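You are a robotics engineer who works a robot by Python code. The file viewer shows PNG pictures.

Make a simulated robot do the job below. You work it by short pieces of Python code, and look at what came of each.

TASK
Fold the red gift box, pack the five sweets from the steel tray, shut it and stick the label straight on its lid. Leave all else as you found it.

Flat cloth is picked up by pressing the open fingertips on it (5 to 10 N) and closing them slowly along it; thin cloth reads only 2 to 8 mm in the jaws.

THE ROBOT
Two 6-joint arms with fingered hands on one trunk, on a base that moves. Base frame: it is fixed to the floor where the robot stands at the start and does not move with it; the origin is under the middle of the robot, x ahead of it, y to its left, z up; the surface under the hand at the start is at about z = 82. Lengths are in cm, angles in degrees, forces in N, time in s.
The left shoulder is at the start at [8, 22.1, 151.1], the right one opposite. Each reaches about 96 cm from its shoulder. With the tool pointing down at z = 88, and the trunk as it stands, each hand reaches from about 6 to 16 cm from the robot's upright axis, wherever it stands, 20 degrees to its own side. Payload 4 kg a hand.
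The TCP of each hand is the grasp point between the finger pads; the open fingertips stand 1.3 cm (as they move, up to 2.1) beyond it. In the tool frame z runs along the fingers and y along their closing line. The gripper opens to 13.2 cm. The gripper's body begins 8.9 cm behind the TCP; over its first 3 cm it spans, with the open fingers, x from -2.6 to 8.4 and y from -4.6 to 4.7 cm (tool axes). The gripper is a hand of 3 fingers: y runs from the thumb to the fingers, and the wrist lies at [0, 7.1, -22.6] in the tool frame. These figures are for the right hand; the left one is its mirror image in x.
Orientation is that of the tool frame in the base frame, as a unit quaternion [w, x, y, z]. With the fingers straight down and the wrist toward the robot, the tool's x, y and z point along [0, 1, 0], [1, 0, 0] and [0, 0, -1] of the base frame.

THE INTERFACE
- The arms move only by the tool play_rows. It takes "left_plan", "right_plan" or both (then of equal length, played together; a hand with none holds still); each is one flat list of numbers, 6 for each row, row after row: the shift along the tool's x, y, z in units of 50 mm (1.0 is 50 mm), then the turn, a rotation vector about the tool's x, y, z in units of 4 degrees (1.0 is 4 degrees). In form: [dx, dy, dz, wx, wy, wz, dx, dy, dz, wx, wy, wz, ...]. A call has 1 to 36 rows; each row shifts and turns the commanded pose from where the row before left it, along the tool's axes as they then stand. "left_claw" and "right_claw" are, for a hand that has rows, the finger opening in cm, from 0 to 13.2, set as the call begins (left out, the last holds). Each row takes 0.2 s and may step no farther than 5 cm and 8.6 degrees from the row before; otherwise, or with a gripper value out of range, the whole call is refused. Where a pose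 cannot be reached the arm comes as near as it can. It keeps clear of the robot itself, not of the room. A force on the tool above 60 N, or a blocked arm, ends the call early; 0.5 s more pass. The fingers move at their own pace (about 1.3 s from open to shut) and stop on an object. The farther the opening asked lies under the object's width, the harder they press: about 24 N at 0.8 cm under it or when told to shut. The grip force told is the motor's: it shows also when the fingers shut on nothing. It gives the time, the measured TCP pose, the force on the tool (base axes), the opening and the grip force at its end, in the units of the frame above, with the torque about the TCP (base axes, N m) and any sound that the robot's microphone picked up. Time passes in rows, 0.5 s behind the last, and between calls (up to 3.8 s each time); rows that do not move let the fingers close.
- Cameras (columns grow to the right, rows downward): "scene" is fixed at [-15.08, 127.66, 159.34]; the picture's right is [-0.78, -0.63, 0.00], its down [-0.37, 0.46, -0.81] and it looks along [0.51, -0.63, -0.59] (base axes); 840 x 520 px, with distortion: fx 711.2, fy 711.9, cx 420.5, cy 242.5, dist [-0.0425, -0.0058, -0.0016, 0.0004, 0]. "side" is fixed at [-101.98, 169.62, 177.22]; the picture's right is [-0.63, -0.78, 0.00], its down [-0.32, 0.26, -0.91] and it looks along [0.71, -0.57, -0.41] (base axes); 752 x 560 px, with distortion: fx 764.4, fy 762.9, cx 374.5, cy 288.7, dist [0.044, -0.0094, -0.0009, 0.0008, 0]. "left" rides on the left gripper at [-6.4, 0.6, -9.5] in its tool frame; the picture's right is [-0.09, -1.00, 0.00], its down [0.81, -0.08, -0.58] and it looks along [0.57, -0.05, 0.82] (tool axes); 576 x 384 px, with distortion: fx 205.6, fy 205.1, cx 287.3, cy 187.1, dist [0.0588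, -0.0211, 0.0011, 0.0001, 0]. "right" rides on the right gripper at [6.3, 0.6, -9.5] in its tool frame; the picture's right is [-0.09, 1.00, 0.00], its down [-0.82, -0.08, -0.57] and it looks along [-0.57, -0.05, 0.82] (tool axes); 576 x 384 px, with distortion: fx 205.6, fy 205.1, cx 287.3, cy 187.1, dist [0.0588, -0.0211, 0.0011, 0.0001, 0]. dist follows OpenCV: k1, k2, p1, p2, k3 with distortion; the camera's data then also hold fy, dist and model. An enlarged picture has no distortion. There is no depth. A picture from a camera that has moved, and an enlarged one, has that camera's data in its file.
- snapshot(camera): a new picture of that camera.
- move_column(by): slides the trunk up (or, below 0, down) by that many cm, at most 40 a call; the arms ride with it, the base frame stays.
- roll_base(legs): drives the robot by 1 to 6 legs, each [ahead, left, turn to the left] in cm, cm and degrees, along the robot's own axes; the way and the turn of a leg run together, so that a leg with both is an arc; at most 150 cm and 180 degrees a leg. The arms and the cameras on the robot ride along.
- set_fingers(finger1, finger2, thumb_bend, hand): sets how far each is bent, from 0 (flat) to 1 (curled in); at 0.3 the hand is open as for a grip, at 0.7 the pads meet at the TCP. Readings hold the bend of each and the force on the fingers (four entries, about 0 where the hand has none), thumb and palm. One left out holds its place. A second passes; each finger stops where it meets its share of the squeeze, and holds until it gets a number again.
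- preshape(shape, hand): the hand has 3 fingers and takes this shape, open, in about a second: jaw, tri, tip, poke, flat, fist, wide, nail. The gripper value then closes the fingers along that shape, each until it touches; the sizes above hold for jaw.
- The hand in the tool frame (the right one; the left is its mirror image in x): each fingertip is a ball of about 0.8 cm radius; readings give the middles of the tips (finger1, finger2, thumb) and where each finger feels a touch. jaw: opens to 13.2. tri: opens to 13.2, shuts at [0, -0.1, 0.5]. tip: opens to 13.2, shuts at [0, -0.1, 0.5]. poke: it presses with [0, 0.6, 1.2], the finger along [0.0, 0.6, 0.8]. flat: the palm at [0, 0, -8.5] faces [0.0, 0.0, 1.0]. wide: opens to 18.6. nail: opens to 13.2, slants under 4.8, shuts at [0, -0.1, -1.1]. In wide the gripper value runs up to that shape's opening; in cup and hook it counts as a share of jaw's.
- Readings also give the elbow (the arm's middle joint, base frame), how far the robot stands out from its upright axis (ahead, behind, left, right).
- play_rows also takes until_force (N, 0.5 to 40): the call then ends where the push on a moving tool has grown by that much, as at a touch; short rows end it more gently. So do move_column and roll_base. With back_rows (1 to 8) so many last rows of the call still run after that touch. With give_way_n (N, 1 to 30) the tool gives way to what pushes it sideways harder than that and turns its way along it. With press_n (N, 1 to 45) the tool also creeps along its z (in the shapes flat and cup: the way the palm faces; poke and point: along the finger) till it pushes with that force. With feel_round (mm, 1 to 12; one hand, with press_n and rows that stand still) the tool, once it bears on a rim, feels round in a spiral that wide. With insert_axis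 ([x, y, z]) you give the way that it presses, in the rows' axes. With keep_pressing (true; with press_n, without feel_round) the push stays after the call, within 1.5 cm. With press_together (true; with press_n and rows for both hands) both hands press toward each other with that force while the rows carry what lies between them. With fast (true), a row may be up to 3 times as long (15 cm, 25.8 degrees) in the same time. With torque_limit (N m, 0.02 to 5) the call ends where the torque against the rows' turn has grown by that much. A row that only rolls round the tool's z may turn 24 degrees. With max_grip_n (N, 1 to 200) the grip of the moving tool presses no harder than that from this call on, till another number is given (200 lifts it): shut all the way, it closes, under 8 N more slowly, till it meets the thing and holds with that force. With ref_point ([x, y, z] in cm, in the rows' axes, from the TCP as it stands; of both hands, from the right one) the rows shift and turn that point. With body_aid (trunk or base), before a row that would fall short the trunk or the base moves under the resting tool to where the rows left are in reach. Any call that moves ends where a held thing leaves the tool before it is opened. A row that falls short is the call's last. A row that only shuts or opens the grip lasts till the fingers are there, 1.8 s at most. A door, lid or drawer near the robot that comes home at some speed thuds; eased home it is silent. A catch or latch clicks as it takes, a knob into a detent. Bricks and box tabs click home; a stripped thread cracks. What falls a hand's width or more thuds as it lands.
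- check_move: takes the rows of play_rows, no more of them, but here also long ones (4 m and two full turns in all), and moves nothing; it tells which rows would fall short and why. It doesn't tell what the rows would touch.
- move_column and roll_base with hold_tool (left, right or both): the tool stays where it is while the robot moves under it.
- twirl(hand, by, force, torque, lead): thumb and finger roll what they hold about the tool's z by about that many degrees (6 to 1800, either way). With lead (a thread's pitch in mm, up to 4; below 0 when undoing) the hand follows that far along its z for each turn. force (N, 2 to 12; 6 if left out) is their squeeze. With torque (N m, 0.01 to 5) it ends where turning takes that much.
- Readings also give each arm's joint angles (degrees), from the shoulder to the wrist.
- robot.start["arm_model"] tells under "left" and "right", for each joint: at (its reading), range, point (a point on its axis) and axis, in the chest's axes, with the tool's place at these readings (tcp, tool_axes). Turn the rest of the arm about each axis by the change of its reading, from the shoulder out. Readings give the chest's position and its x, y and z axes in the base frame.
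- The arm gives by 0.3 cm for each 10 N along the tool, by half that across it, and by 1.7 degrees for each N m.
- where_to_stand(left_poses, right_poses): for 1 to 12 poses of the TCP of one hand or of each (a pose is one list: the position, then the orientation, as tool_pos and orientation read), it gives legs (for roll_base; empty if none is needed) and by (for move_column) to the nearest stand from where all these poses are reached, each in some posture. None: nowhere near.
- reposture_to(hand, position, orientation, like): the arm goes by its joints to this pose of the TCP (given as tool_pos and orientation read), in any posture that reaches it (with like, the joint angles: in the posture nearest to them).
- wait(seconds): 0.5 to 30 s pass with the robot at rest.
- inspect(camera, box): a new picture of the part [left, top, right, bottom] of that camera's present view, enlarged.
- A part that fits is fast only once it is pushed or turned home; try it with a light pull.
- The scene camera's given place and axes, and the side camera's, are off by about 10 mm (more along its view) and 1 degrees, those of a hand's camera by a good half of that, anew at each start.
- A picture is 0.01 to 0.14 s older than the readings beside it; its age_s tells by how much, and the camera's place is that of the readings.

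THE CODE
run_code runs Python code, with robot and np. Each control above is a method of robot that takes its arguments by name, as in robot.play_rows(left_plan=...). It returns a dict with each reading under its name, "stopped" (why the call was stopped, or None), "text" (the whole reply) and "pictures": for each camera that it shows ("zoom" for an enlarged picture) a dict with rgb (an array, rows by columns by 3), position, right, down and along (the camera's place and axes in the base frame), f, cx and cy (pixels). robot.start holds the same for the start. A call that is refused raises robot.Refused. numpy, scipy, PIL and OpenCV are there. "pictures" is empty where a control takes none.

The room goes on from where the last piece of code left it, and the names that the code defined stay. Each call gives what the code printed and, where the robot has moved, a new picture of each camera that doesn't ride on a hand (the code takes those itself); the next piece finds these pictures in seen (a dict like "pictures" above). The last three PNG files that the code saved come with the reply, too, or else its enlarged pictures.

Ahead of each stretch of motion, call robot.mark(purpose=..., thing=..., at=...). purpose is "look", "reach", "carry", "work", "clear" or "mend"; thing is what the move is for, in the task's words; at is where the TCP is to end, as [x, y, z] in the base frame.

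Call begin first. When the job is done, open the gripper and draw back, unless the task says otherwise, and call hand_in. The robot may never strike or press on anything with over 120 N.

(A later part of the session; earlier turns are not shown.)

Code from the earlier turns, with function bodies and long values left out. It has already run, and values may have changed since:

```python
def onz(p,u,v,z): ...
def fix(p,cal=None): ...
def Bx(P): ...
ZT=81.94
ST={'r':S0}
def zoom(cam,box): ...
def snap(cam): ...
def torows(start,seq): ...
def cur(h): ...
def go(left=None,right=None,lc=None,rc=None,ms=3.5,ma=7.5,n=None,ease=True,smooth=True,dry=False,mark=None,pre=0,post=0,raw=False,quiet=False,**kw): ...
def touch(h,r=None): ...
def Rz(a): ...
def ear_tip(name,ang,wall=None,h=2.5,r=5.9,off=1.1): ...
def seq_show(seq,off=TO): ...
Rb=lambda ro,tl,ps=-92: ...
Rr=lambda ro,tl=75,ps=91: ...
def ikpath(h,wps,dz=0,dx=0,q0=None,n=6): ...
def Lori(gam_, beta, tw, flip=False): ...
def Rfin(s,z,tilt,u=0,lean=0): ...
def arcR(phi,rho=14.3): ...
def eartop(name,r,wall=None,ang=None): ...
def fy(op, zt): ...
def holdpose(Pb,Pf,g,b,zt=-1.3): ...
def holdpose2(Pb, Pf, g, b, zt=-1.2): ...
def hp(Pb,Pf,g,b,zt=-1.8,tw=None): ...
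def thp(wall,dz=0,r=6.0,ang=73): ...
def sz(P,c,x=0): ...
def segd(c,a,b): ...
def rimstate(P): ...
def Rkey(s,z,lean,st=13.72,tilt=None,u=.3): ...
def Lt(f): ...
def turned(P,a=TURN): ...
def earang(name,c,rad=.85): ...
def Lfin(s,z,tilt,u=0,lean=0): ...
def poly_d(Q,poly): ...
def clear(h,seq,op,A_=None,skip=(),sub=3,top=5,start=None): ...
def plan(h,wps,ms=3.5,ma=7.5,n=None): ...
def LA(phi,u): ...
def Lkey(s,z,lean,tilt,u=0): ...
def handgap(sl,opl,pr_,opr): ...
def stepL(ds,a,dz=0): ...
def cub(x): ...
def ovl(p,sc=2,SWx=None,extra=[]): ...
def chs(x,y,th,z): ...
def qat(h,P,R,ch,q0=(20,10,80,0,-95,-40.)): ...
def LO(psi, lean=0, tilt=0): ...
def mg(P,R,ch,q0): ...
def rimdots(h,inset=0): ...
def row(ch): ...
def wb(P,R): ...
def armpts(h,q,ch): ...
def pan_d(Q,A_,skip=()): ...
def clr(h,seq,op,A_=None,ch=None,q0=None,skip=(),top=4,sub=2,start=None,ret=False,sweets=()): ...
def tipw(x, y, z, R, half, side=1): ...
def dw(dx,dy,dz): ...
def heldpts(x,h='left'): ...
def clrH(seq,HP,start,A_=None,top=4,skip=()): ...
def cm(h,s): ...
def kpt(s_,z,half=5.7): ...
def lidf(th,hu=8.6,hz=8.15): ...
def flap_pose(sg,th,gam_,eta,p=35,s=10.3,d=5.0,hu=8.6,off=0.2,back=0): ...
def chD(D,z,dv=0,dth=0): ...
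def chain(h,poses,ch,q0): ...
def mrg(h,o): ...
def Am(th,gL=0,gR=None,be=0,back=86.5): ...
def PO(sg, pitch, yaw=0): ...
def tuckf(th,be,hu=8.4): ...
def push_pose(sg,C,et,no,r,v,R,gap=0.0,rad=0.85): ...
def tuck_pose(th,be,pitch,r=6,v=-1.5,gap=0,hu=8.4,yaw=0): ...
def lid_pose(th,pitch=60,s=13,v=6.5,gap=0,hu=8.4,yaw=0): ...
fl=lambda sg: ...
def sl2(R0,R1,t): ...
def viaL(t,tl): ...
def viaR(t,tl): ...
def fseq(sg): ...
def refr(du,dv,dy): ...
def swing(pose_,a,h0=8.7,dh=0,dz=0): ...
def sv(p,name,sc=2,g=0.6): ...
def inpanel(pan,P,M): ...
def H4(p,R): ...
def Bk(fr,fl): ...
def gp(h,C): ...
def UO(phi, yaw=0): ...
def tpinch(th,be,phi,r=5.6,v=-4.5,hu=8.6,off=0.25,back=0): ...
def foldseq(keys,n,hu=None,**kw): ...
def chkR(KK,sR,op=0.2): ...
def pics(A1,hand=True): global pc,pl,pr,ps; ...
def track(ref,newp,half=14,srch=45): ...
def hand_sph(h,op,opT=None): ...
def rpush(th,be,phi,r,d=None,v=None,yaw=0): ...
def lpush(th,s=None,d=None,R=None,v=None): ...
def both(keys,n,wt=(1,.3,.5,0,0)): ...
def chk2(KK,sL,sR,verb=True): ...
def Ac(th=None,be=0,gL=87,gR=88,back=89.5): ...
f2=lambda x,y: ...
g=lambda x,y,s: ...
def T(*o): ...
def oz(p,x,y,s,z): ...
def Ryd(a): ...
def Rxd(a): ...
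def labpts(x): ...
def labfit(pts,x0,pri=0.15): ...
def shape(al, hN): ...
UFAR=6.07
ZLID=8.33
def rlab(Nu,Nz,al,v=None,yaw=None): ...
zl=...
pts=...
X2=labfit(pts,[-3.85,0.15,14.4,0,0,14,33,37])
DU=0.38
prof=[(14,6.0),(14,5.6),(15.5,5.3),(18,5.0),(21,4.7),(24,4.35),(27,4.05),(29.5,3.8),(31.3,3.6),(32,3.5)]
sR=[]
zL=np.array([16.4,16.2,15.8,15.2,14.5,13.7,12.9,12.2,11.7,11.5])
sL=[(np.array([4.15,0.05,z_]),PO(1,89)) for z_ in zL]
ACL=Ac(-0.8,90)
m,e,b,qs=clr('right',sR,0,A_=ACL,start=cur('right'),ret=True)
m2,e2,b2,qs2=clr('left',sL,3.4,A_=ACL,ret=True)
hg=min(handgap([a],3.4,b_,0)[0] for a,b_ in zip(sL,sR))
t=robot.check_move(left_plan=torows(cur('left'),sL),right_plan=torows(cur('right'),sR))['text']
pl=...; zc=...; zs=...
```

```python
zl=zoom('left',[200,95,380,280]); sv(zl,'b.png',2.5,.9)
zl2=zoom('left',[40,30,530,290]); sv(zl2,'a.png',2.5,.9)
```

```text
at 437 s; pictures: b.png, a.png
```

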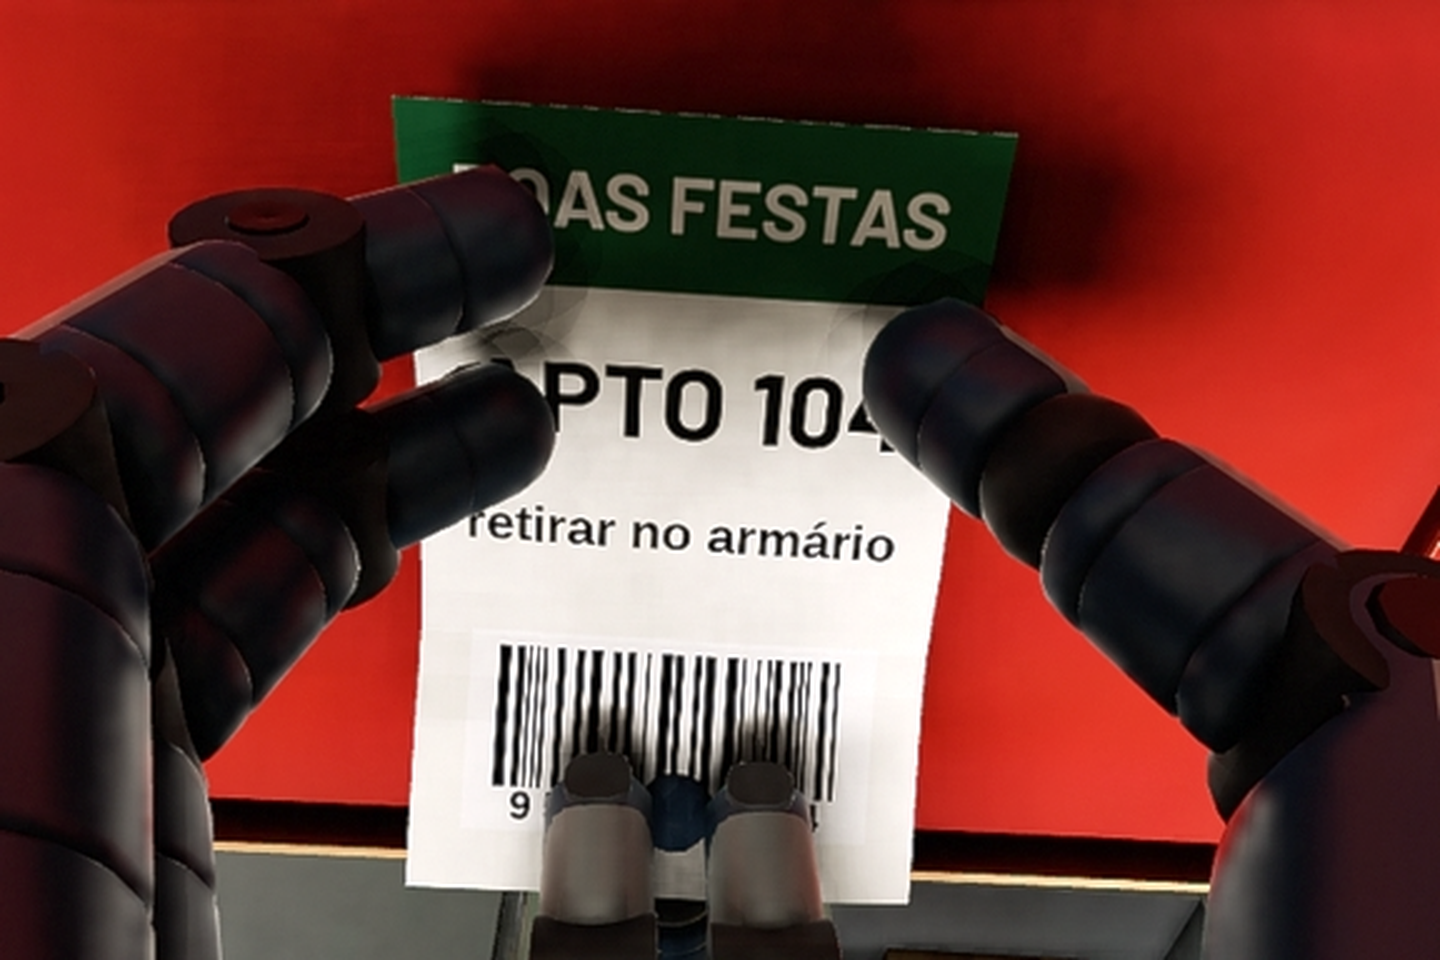

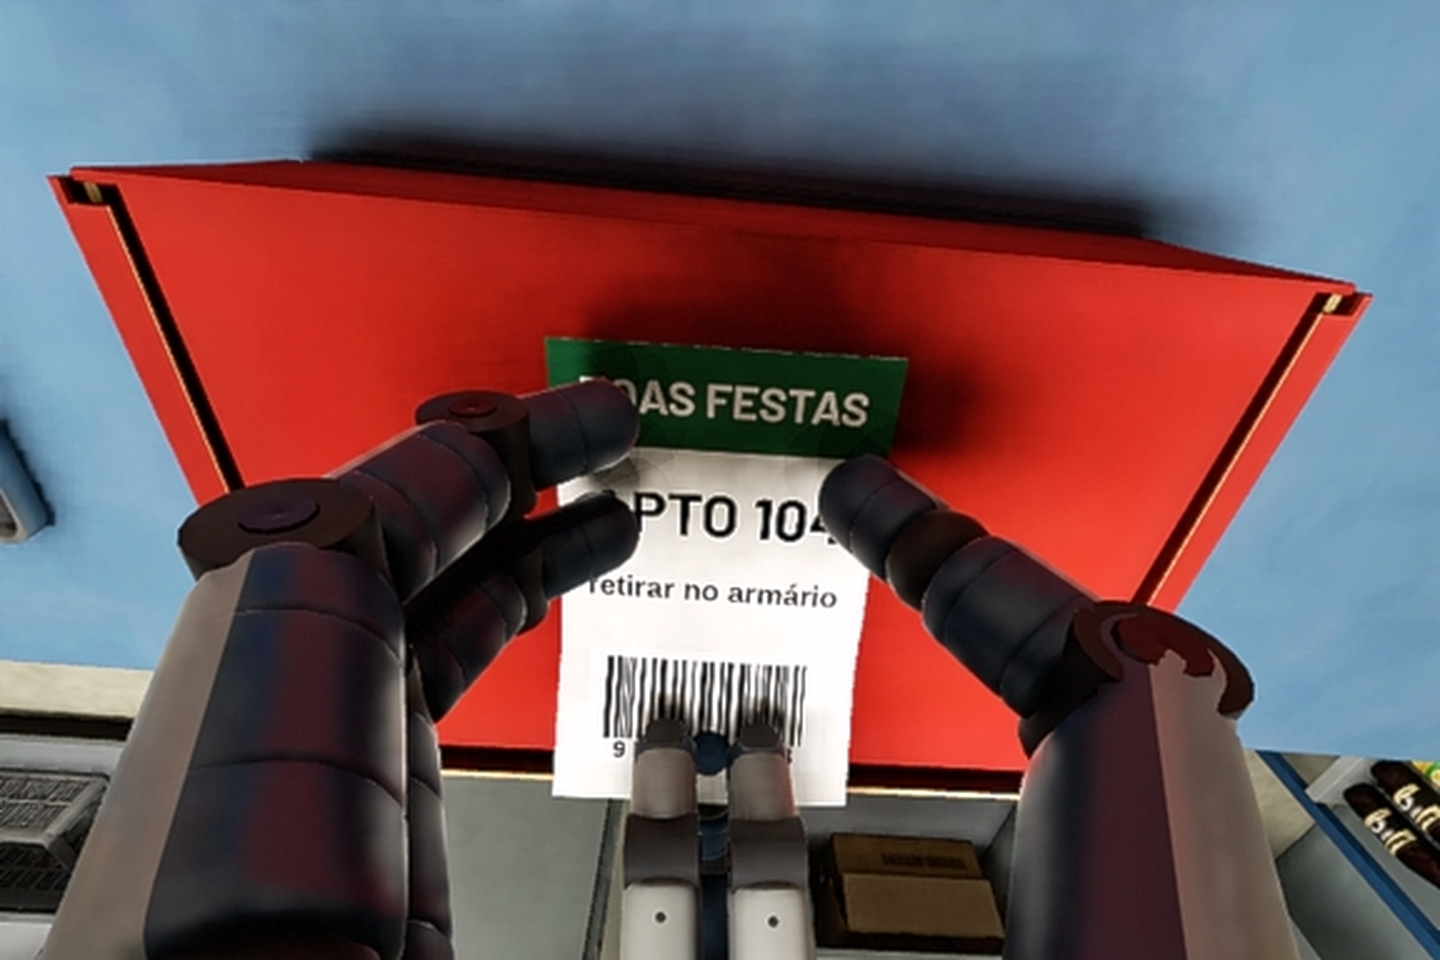

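```python
def oz3(p,x,y,s,z): return Bx(onz(fix(p),*g(x,y,s),ZT+z))
def skew(a,b): d=b-a; return round(float(np.degrees(np.arctan2(d[0],-d[1]))),2),((a+b)/2).round(2),round(float(np.linalg.norm(d)),2)
print('label far',skew(oz3(zl,391,95,2.5,8.35),oz3(zl,1019,133,2.5,8.35)),skew(oz3(zl2,544,337,2.5,8.35),oz3(zl2,908,358,2.5,8.35)))
print('green line',skew(oz3(zl,552,285,2.5,8.35),oz3(zl,900,305,2.5,8.35)))
print('label near',skew(oz3(zl,406,885,2.5,11.75),oz3(zl,909,904,2.5,11.75)))
print('lid back',skew(oz3(zl2,50,176,2.5,8.55),oz3(zl2,1372,294,2.5,8.55)),skew(oz3(zl2,72,168,2.5,8.35),oz3(zl2,1355,286,2.5,8.35)))
print('lid front',skew(oz3(zl,212,798,2.5,8.05),oz3(zl,1215,843,2.5,8.05)))
print('left side',oz3(zl2,116,184,2.5,8.35).round(2),oz3(zl2,243,485,2.5,8.25).round(2),'right',oz3(zl2,1315,293,2.5,8.35).round(2),oz3(zl2,1135,598,2.5,8.25).round(2))
```

```text
label far (1.65, array([5.91, 0.16, 8.35]), 7.76) (1.81, array([5.92, 0.18, 8.35]), 7.74)
green line (1.43, array([ 3.52, -0.31,  8.35]), 4.75)
label near (1.06, array([-5.08, -0.06, 11.75]), 7.81)
lid back (0.55, array([8.05, 0.02, 8.55]), 25.22) (0.44, array([8.17, 0.01, 8.35]), 24.69)
lid front (0.72, array([-7.98, -1.44,  8.05]), 20.08)
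left side [ 7.88 11.67  8.35] [ 1.59 11.6   8.25] right [  8.06 -11.61   8.35] [  0.08 -11.67   8.25]
at 437 s; pictures: none, as the robot has not moved
```

```python
pR,RR=cur('right'); c0=np.array([-1,0,0.]); Q=Rz(-0.9)
tR=(c0+Q@(pR-c0)+np.array([-0.12,-0.03,0]),Q@RR)
zL=[11.1,10.7,10.35,10.05,9.8,9.6,9.45,9.3,9.15]
sL=[(np.array([4.2,-0.1,z_]),PO(1,89.5)) for z_ in zL]
sR=[((pR+tR[0])/2,Rz(-0.45)@RR)]+[tR]*(len(zL)-1)
print(pR.round(2),tR[0].round(2))
r=go(left=sL,right=sR,raw=True,post=2,until_force=10,mark=('work','label','left'))
print(touch('left'))
zc=zoom('scene',[440,135,600,265]); sv(zc,'c.png',1.8,.85)
zs=zoom('side',[390,235,505,320]); sv(zs,'a.png',1.8,.85)
zl2=zoom('left',[20,30,550,290]); sv(zl2,'b.png',2.5,.9)
```

```text
[-3.76  0.18 11.57] [-3.87  0.19 11.57]
t 439.9 stopped stopped in row 10 (left hand): the force on the tool changed by as much as was asked; the commanded pose now lies on the row's line, as far along as the tool got | chest z 142.94 | []
  left [ 4.37 -0.12  9.83] z [ 0.01 -0.   -1.  ] y [ 0.  1. -0.] F [-0.4  0.9  1.4] open 3.42 ff [1.5, 0.0, 0.0, 0.1, 0.8, 0.1] q [-16, 36, 59, 39, -86, 102]
     tips [[5.6, 2.43, 9.29], [3.16, 2.31, 9.28], [4.42, -2.75, 9.41]]
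  right [-3.78  0.07 11.36] z [ 0.86  0.05 -0.5 ] y [ 0.5  -0.02  0.86] F [ 0.8  0.9 -0.1] open 0.0 ff [5.9, 4.8, 0.1, 0.1, 10.9, 0.1] q [-32, 2, 103, -9, -87, 34]
     tips [[-2.99, 1.38, 11.64], [-3.03, -1.17, 11.67], [-3.78, 0.09, 10.69]]
[([6.04, 2.34, 8.47], [0.44, -0.09, -0.81]), None, ([4.88, -2.87, 8.34], [0.46, -0.12, -1.06])]
at 440 s; pictures: scene, side, c.png, a.png, b.png
```

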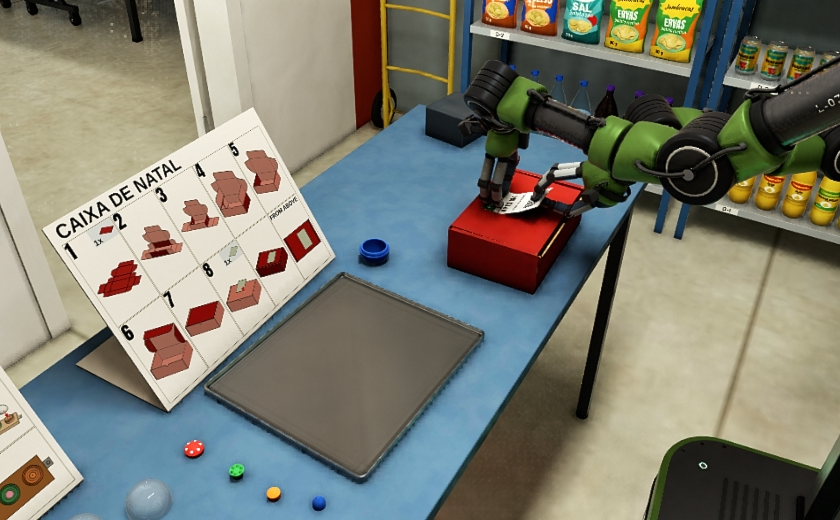

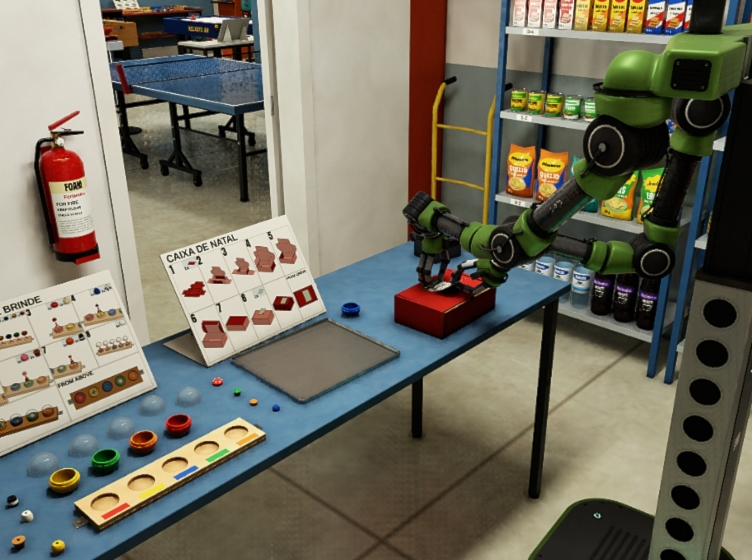

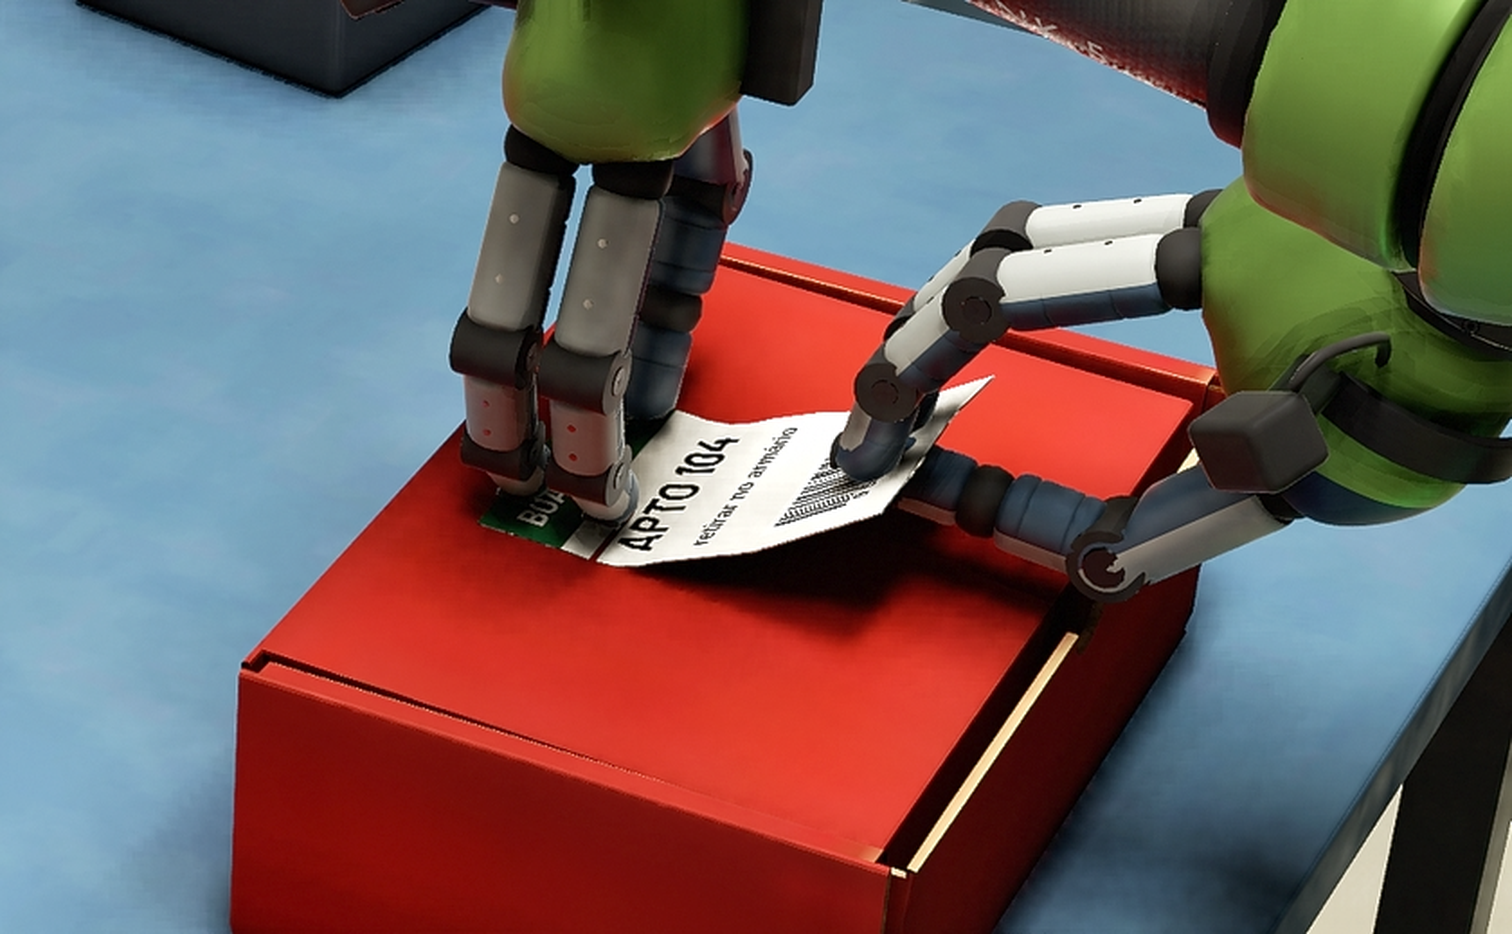

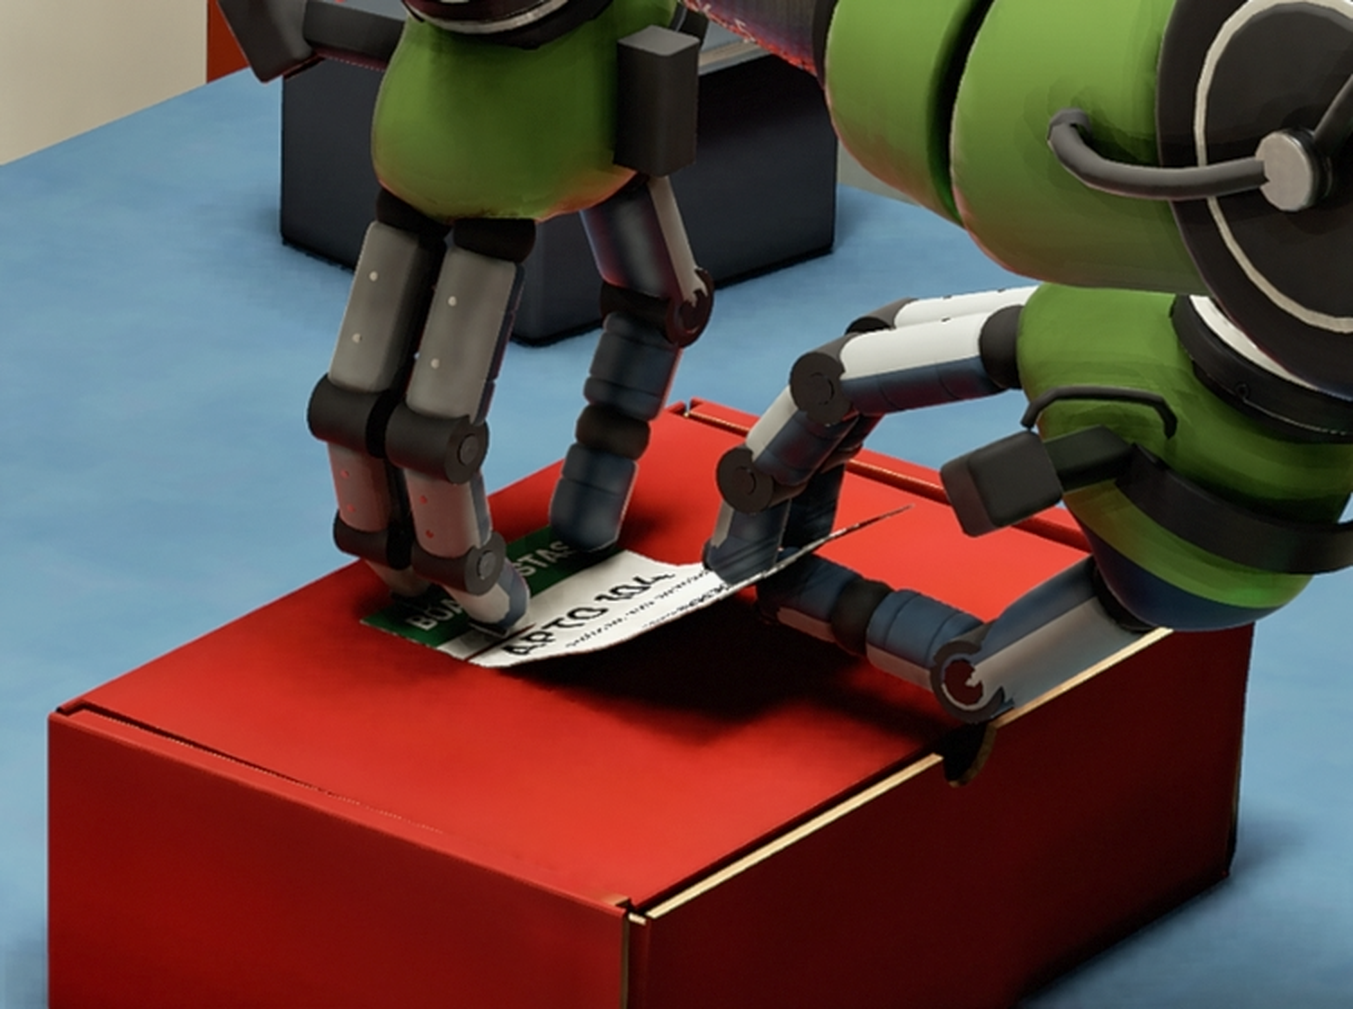

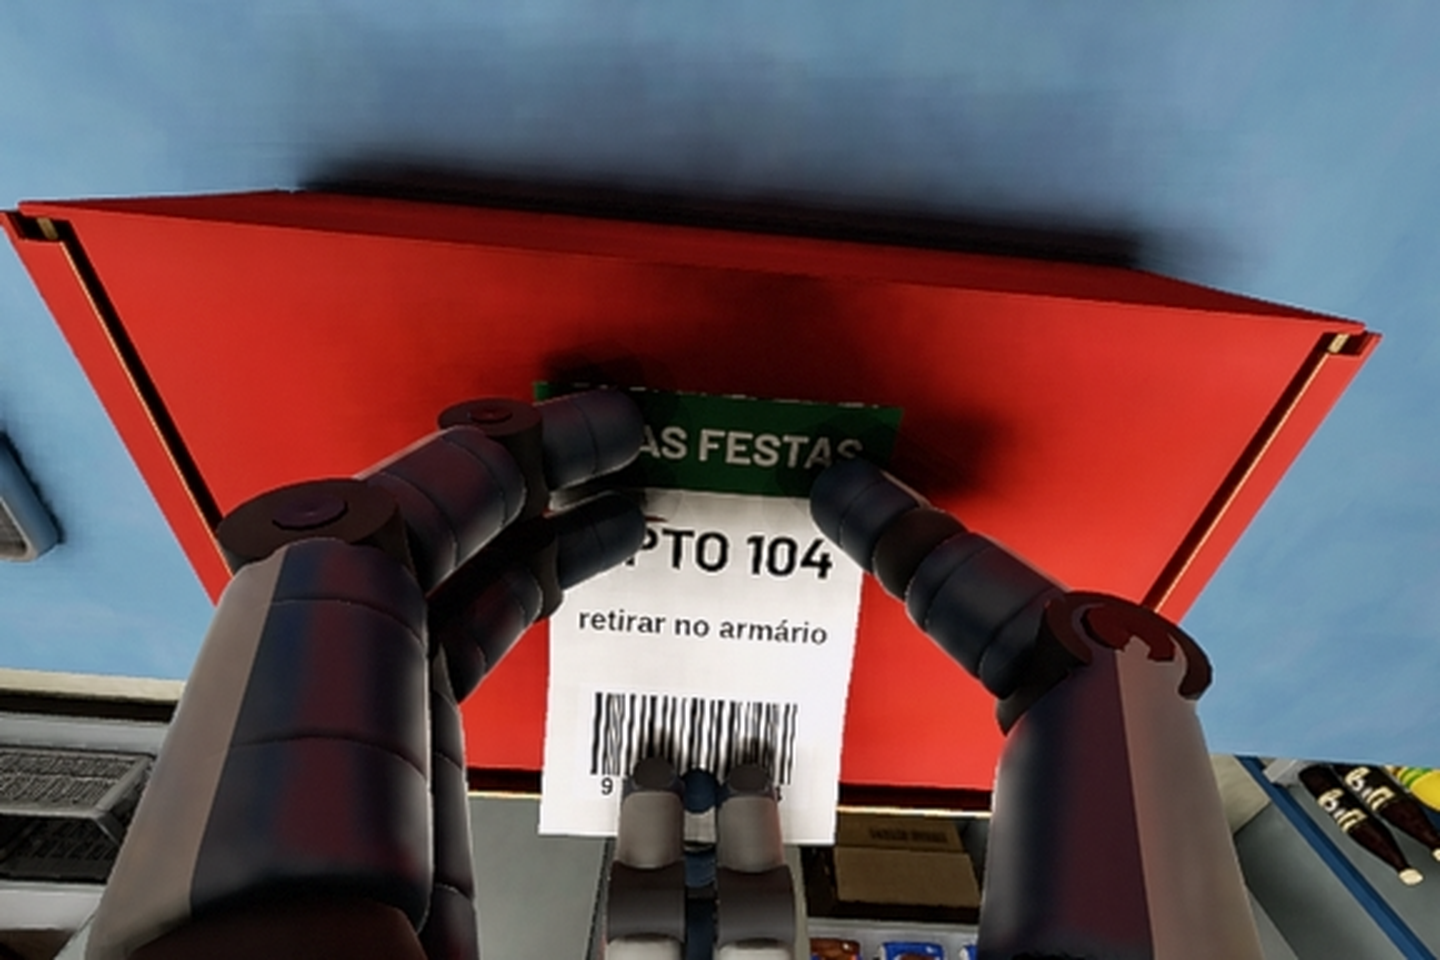

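```python
pR,RR=cur('right'); pL,RL=cur('left'); print(pR.round(2),pL.round(2))
offs=[[0.05,0,0.05],[0.08,0,0.1],[0.08,0,0.15],[-0.3,0,0.25],[-0.9,0,0.35],[-1.7,0,0.45],[-2.7,-.1,0.6],[-4,-.5,0.9],[-5.4,-1.4,1.5],[-6.6,-2.8,2.3],[-7.4,-4.4,3.1],[-7.8,-5.8,3.7],[-7.9,-6.5,4.0]]
sR=[(pR+np.array(o),RR) for o in offs]
sL=[(pL+np.array([0,0,-0.22]),RL)]*len(sR)
m,e,b,qs=clr('right',sR,1.0,A_=ACL,start=None,ret=True); print(m,e,b)
t=robot.check_move(left_plan=torows(cur('left'),sL),right_plan=torows(cur('right'),sR))['text']; print(t[:60])
if m>3 and e<.1 and b[0][1][0]>0.3 and t.startswith('every row'):
    r=go(left=sL,right=sR,rc=1.0,raw=True,mark=('clear','label','right'))
    zc=zoom('scene',[440,135,600,265]); sv(zc,'c.png',1.8,.85)
    zs=zoom('side',[390,235,505,320]); sv(zs,'a.png',1.8,.85)
    zl2=zoom('left',[20,30,550,290]); sv(zl2,'b.png',2.5,.9)
```

```text
[-3.78  0.07 11.36] [ 4.37 -0.12  9.83]
11.652174257865749 0.009944779104032438 [('lid', (0.4, 'tmid', 0.0)), ('tuck', (0.5, 'tmid', 0.0)), ('front', (0.7, 'tmid', 0.5)), ('inR', (7.8, 'ttip', 12.0))]
every row is in reach
left fingertips at the last pose, as n
t 443.0 stopped None | chest z 142.85 | []
  left [ 4.34 -0.12  9.78] z [ 0.01 -0.01 -1.  ] y [ 0.    1.   -0.01] F [-1.2 -0.4  5.5] open 3.41 ff [3.5, 0.1, 0.0, 0.0, 1.9, 0.0] q [-16, 36, 59, 39, -86, 102]
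     tips [[5.51, 2.29, 9.26], [3.13, 2.31, 9.22], [4.39, -2.74, 9.36]]
  right [-11.63  -6.67  15.28] z [ 0.86  0.05 -0.5 ] y [ 0.5  -0.02  0.86] F [-0.6  0.9 -0.7] open 1.01 ff [0.0, 0.0, 0.0, 0.0, 0.9, 0.0] q [-31, -12, 124, -9, -93, 32]
     tips [[-10.47, -5.49, 16.15], [-10.49, -7.85, 16.08], [-11.98, -6.55, 13.88]]
at 443 s; pictures: scene, side, c.png, a.png, b.png
```

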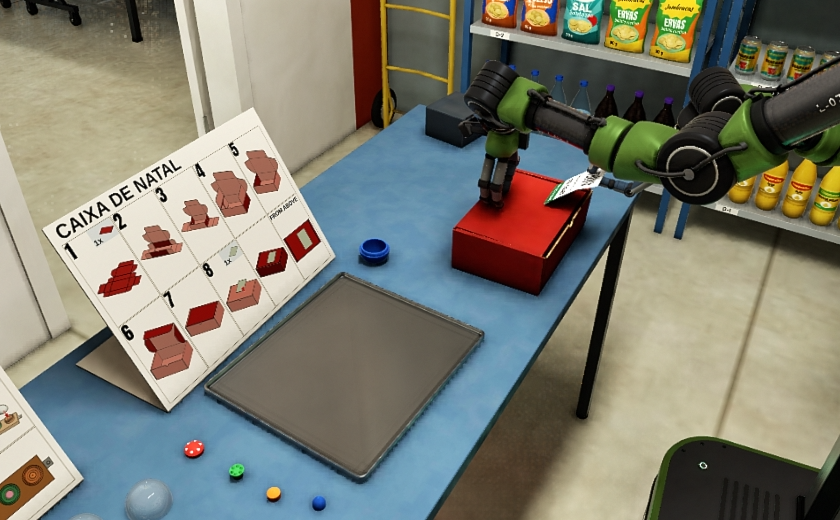

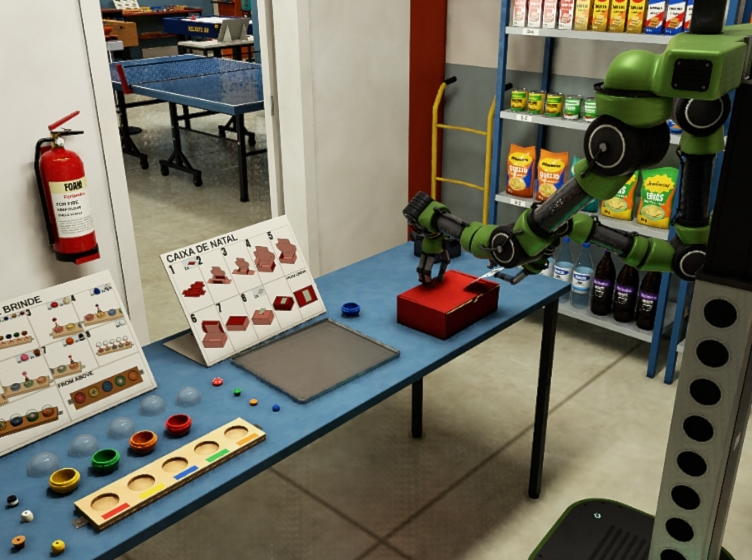

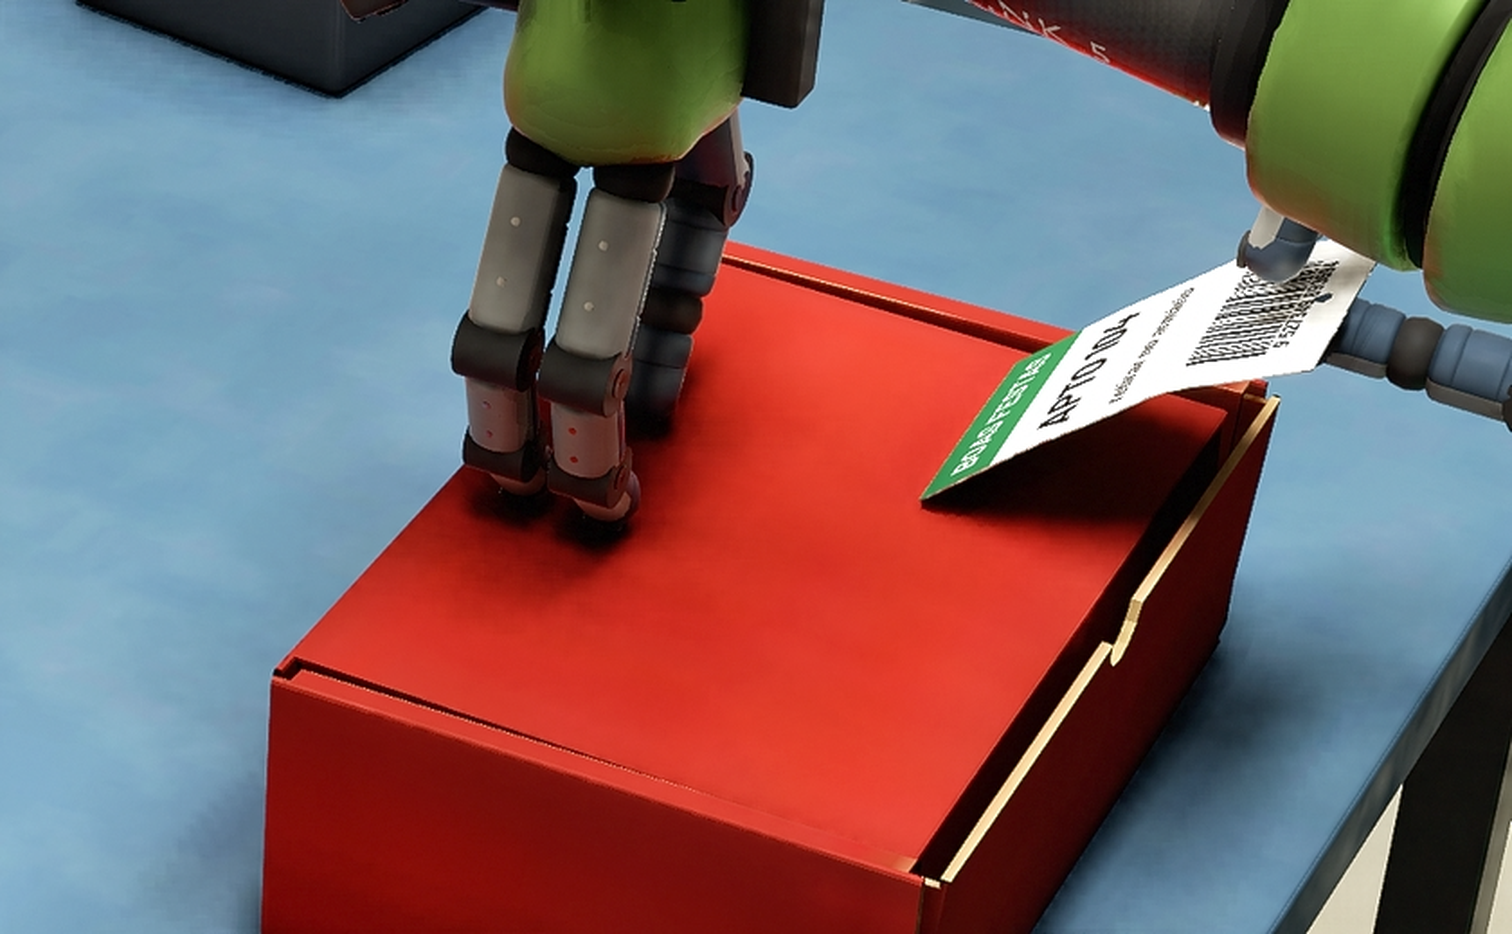

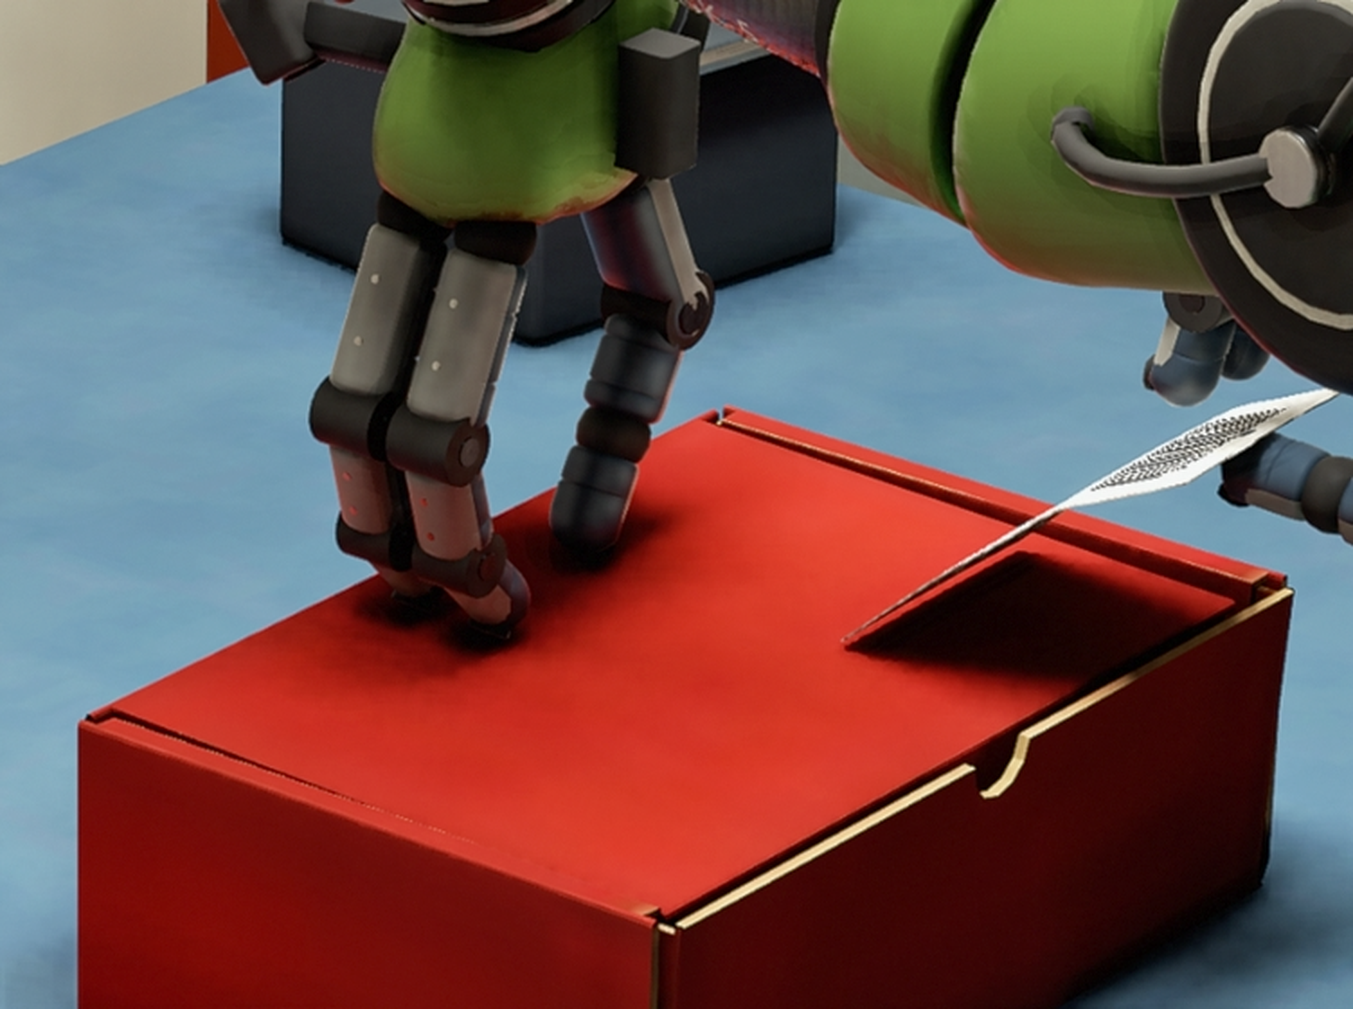

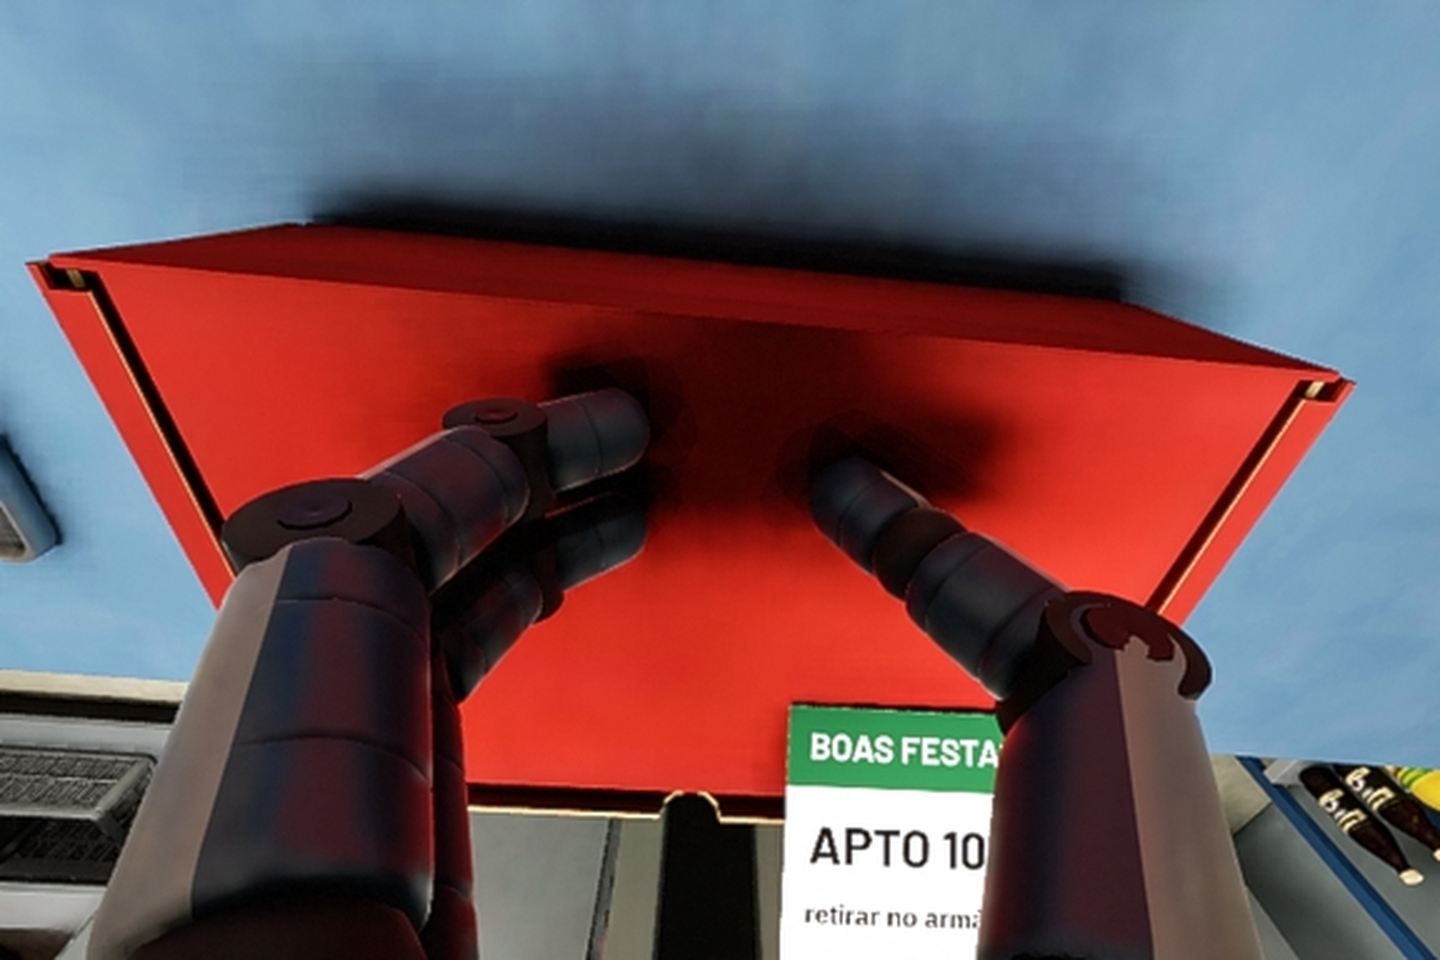

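```python
pr=snap('right'); sv(pr,'b.png',2.2,.8)
zr=zoom('right',[210,70,390,270]); sv(zr,'a.png',2.2,.7)
print(ST['r']['right_fingertips'],ST['r'].get('right_touch'),ST['r']['right_finger forces'],ST['r'].get('left_touch'))
print('farL',T((zc,919,500,1.8),(zs,841,642,1.8),(zl2,791,703,2.5)))
print('nearL',T((zc,1316,369,1.8),(zs,1193,481,1.8)),'hingeL',T((zc,1173,390,1.8),(zs,1065,508,1.8)))
print('old rimBL',oz(zc,240,671,1.8,8.5),'new',oz(zc,272,678,1.8,8.5),'old FL',oz(zc,890,868,1.8,8.5),'new',oz(zc,921,877,1.8,8.5))
print('side old',oz(zs,49,716,1.8,8.5),oz(zs,626,910,1.8,8.5),oz(zs,693,400,1.8,8.5),oz(zs,1252,567,1.8,8.5))
print('side new',oz(zs,79,722,1.8,8.5),oz(zs,657,919,1.8,8.5),oz(zs,725,405,1.8,8.5),oz(zs,1286,575,1.8,8.5))
print('Lcam',skew(oz3(zl2,26,263,2.5,8.55),oz3(zl2,1356,382,2.5,8.55)))
```

```text
[[1.18, 1.3, 0.63], [-1.18, 1.29, 0.52], [0.06, -1.39, 0.41]] [None, None, [0.0, -0.62, 0.31]] [0.0, 0.0, 0.0, 0.0, 0.9, 0.0] [[-1.53, 2.48, 1.36], None, [-0.47, -2.78, 1.43]]
farL (array([-3.29, -2.59,  8.45]), [0.09, 0.08, 0.12])
nearL (array([-12.39,  -3.09,  14.8 ]), [0.05, 0.05]) hingeL (array([-9.08, -2.96, 13.28]), [0.04, 0.04])
old rimBL [ 8.31 12.92  8.5 ] new [ 7.51 12.81  8.5 ] old FL [-8.22 12.75  8.5 ] new [-8.96 12.73  8.5 ]
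side old [ 8.08 13.1   8.5 ] [-8.33 12.77  8.5 ] [  8.08 -12.23   8.5 ] [ -8.4  -12.42   8.5 ]
side new [ 7.34 12.91  8.5 ] [-9.13 12.69  8.5 ] [  7.28 -12.48   8.5 ] [ -9.29 -12.54   8.5 ]
Lcam (0.25, array([7.05, 0.09, 8.55]), 25.11)
at 443 s; pictures: b.png, a.png
```

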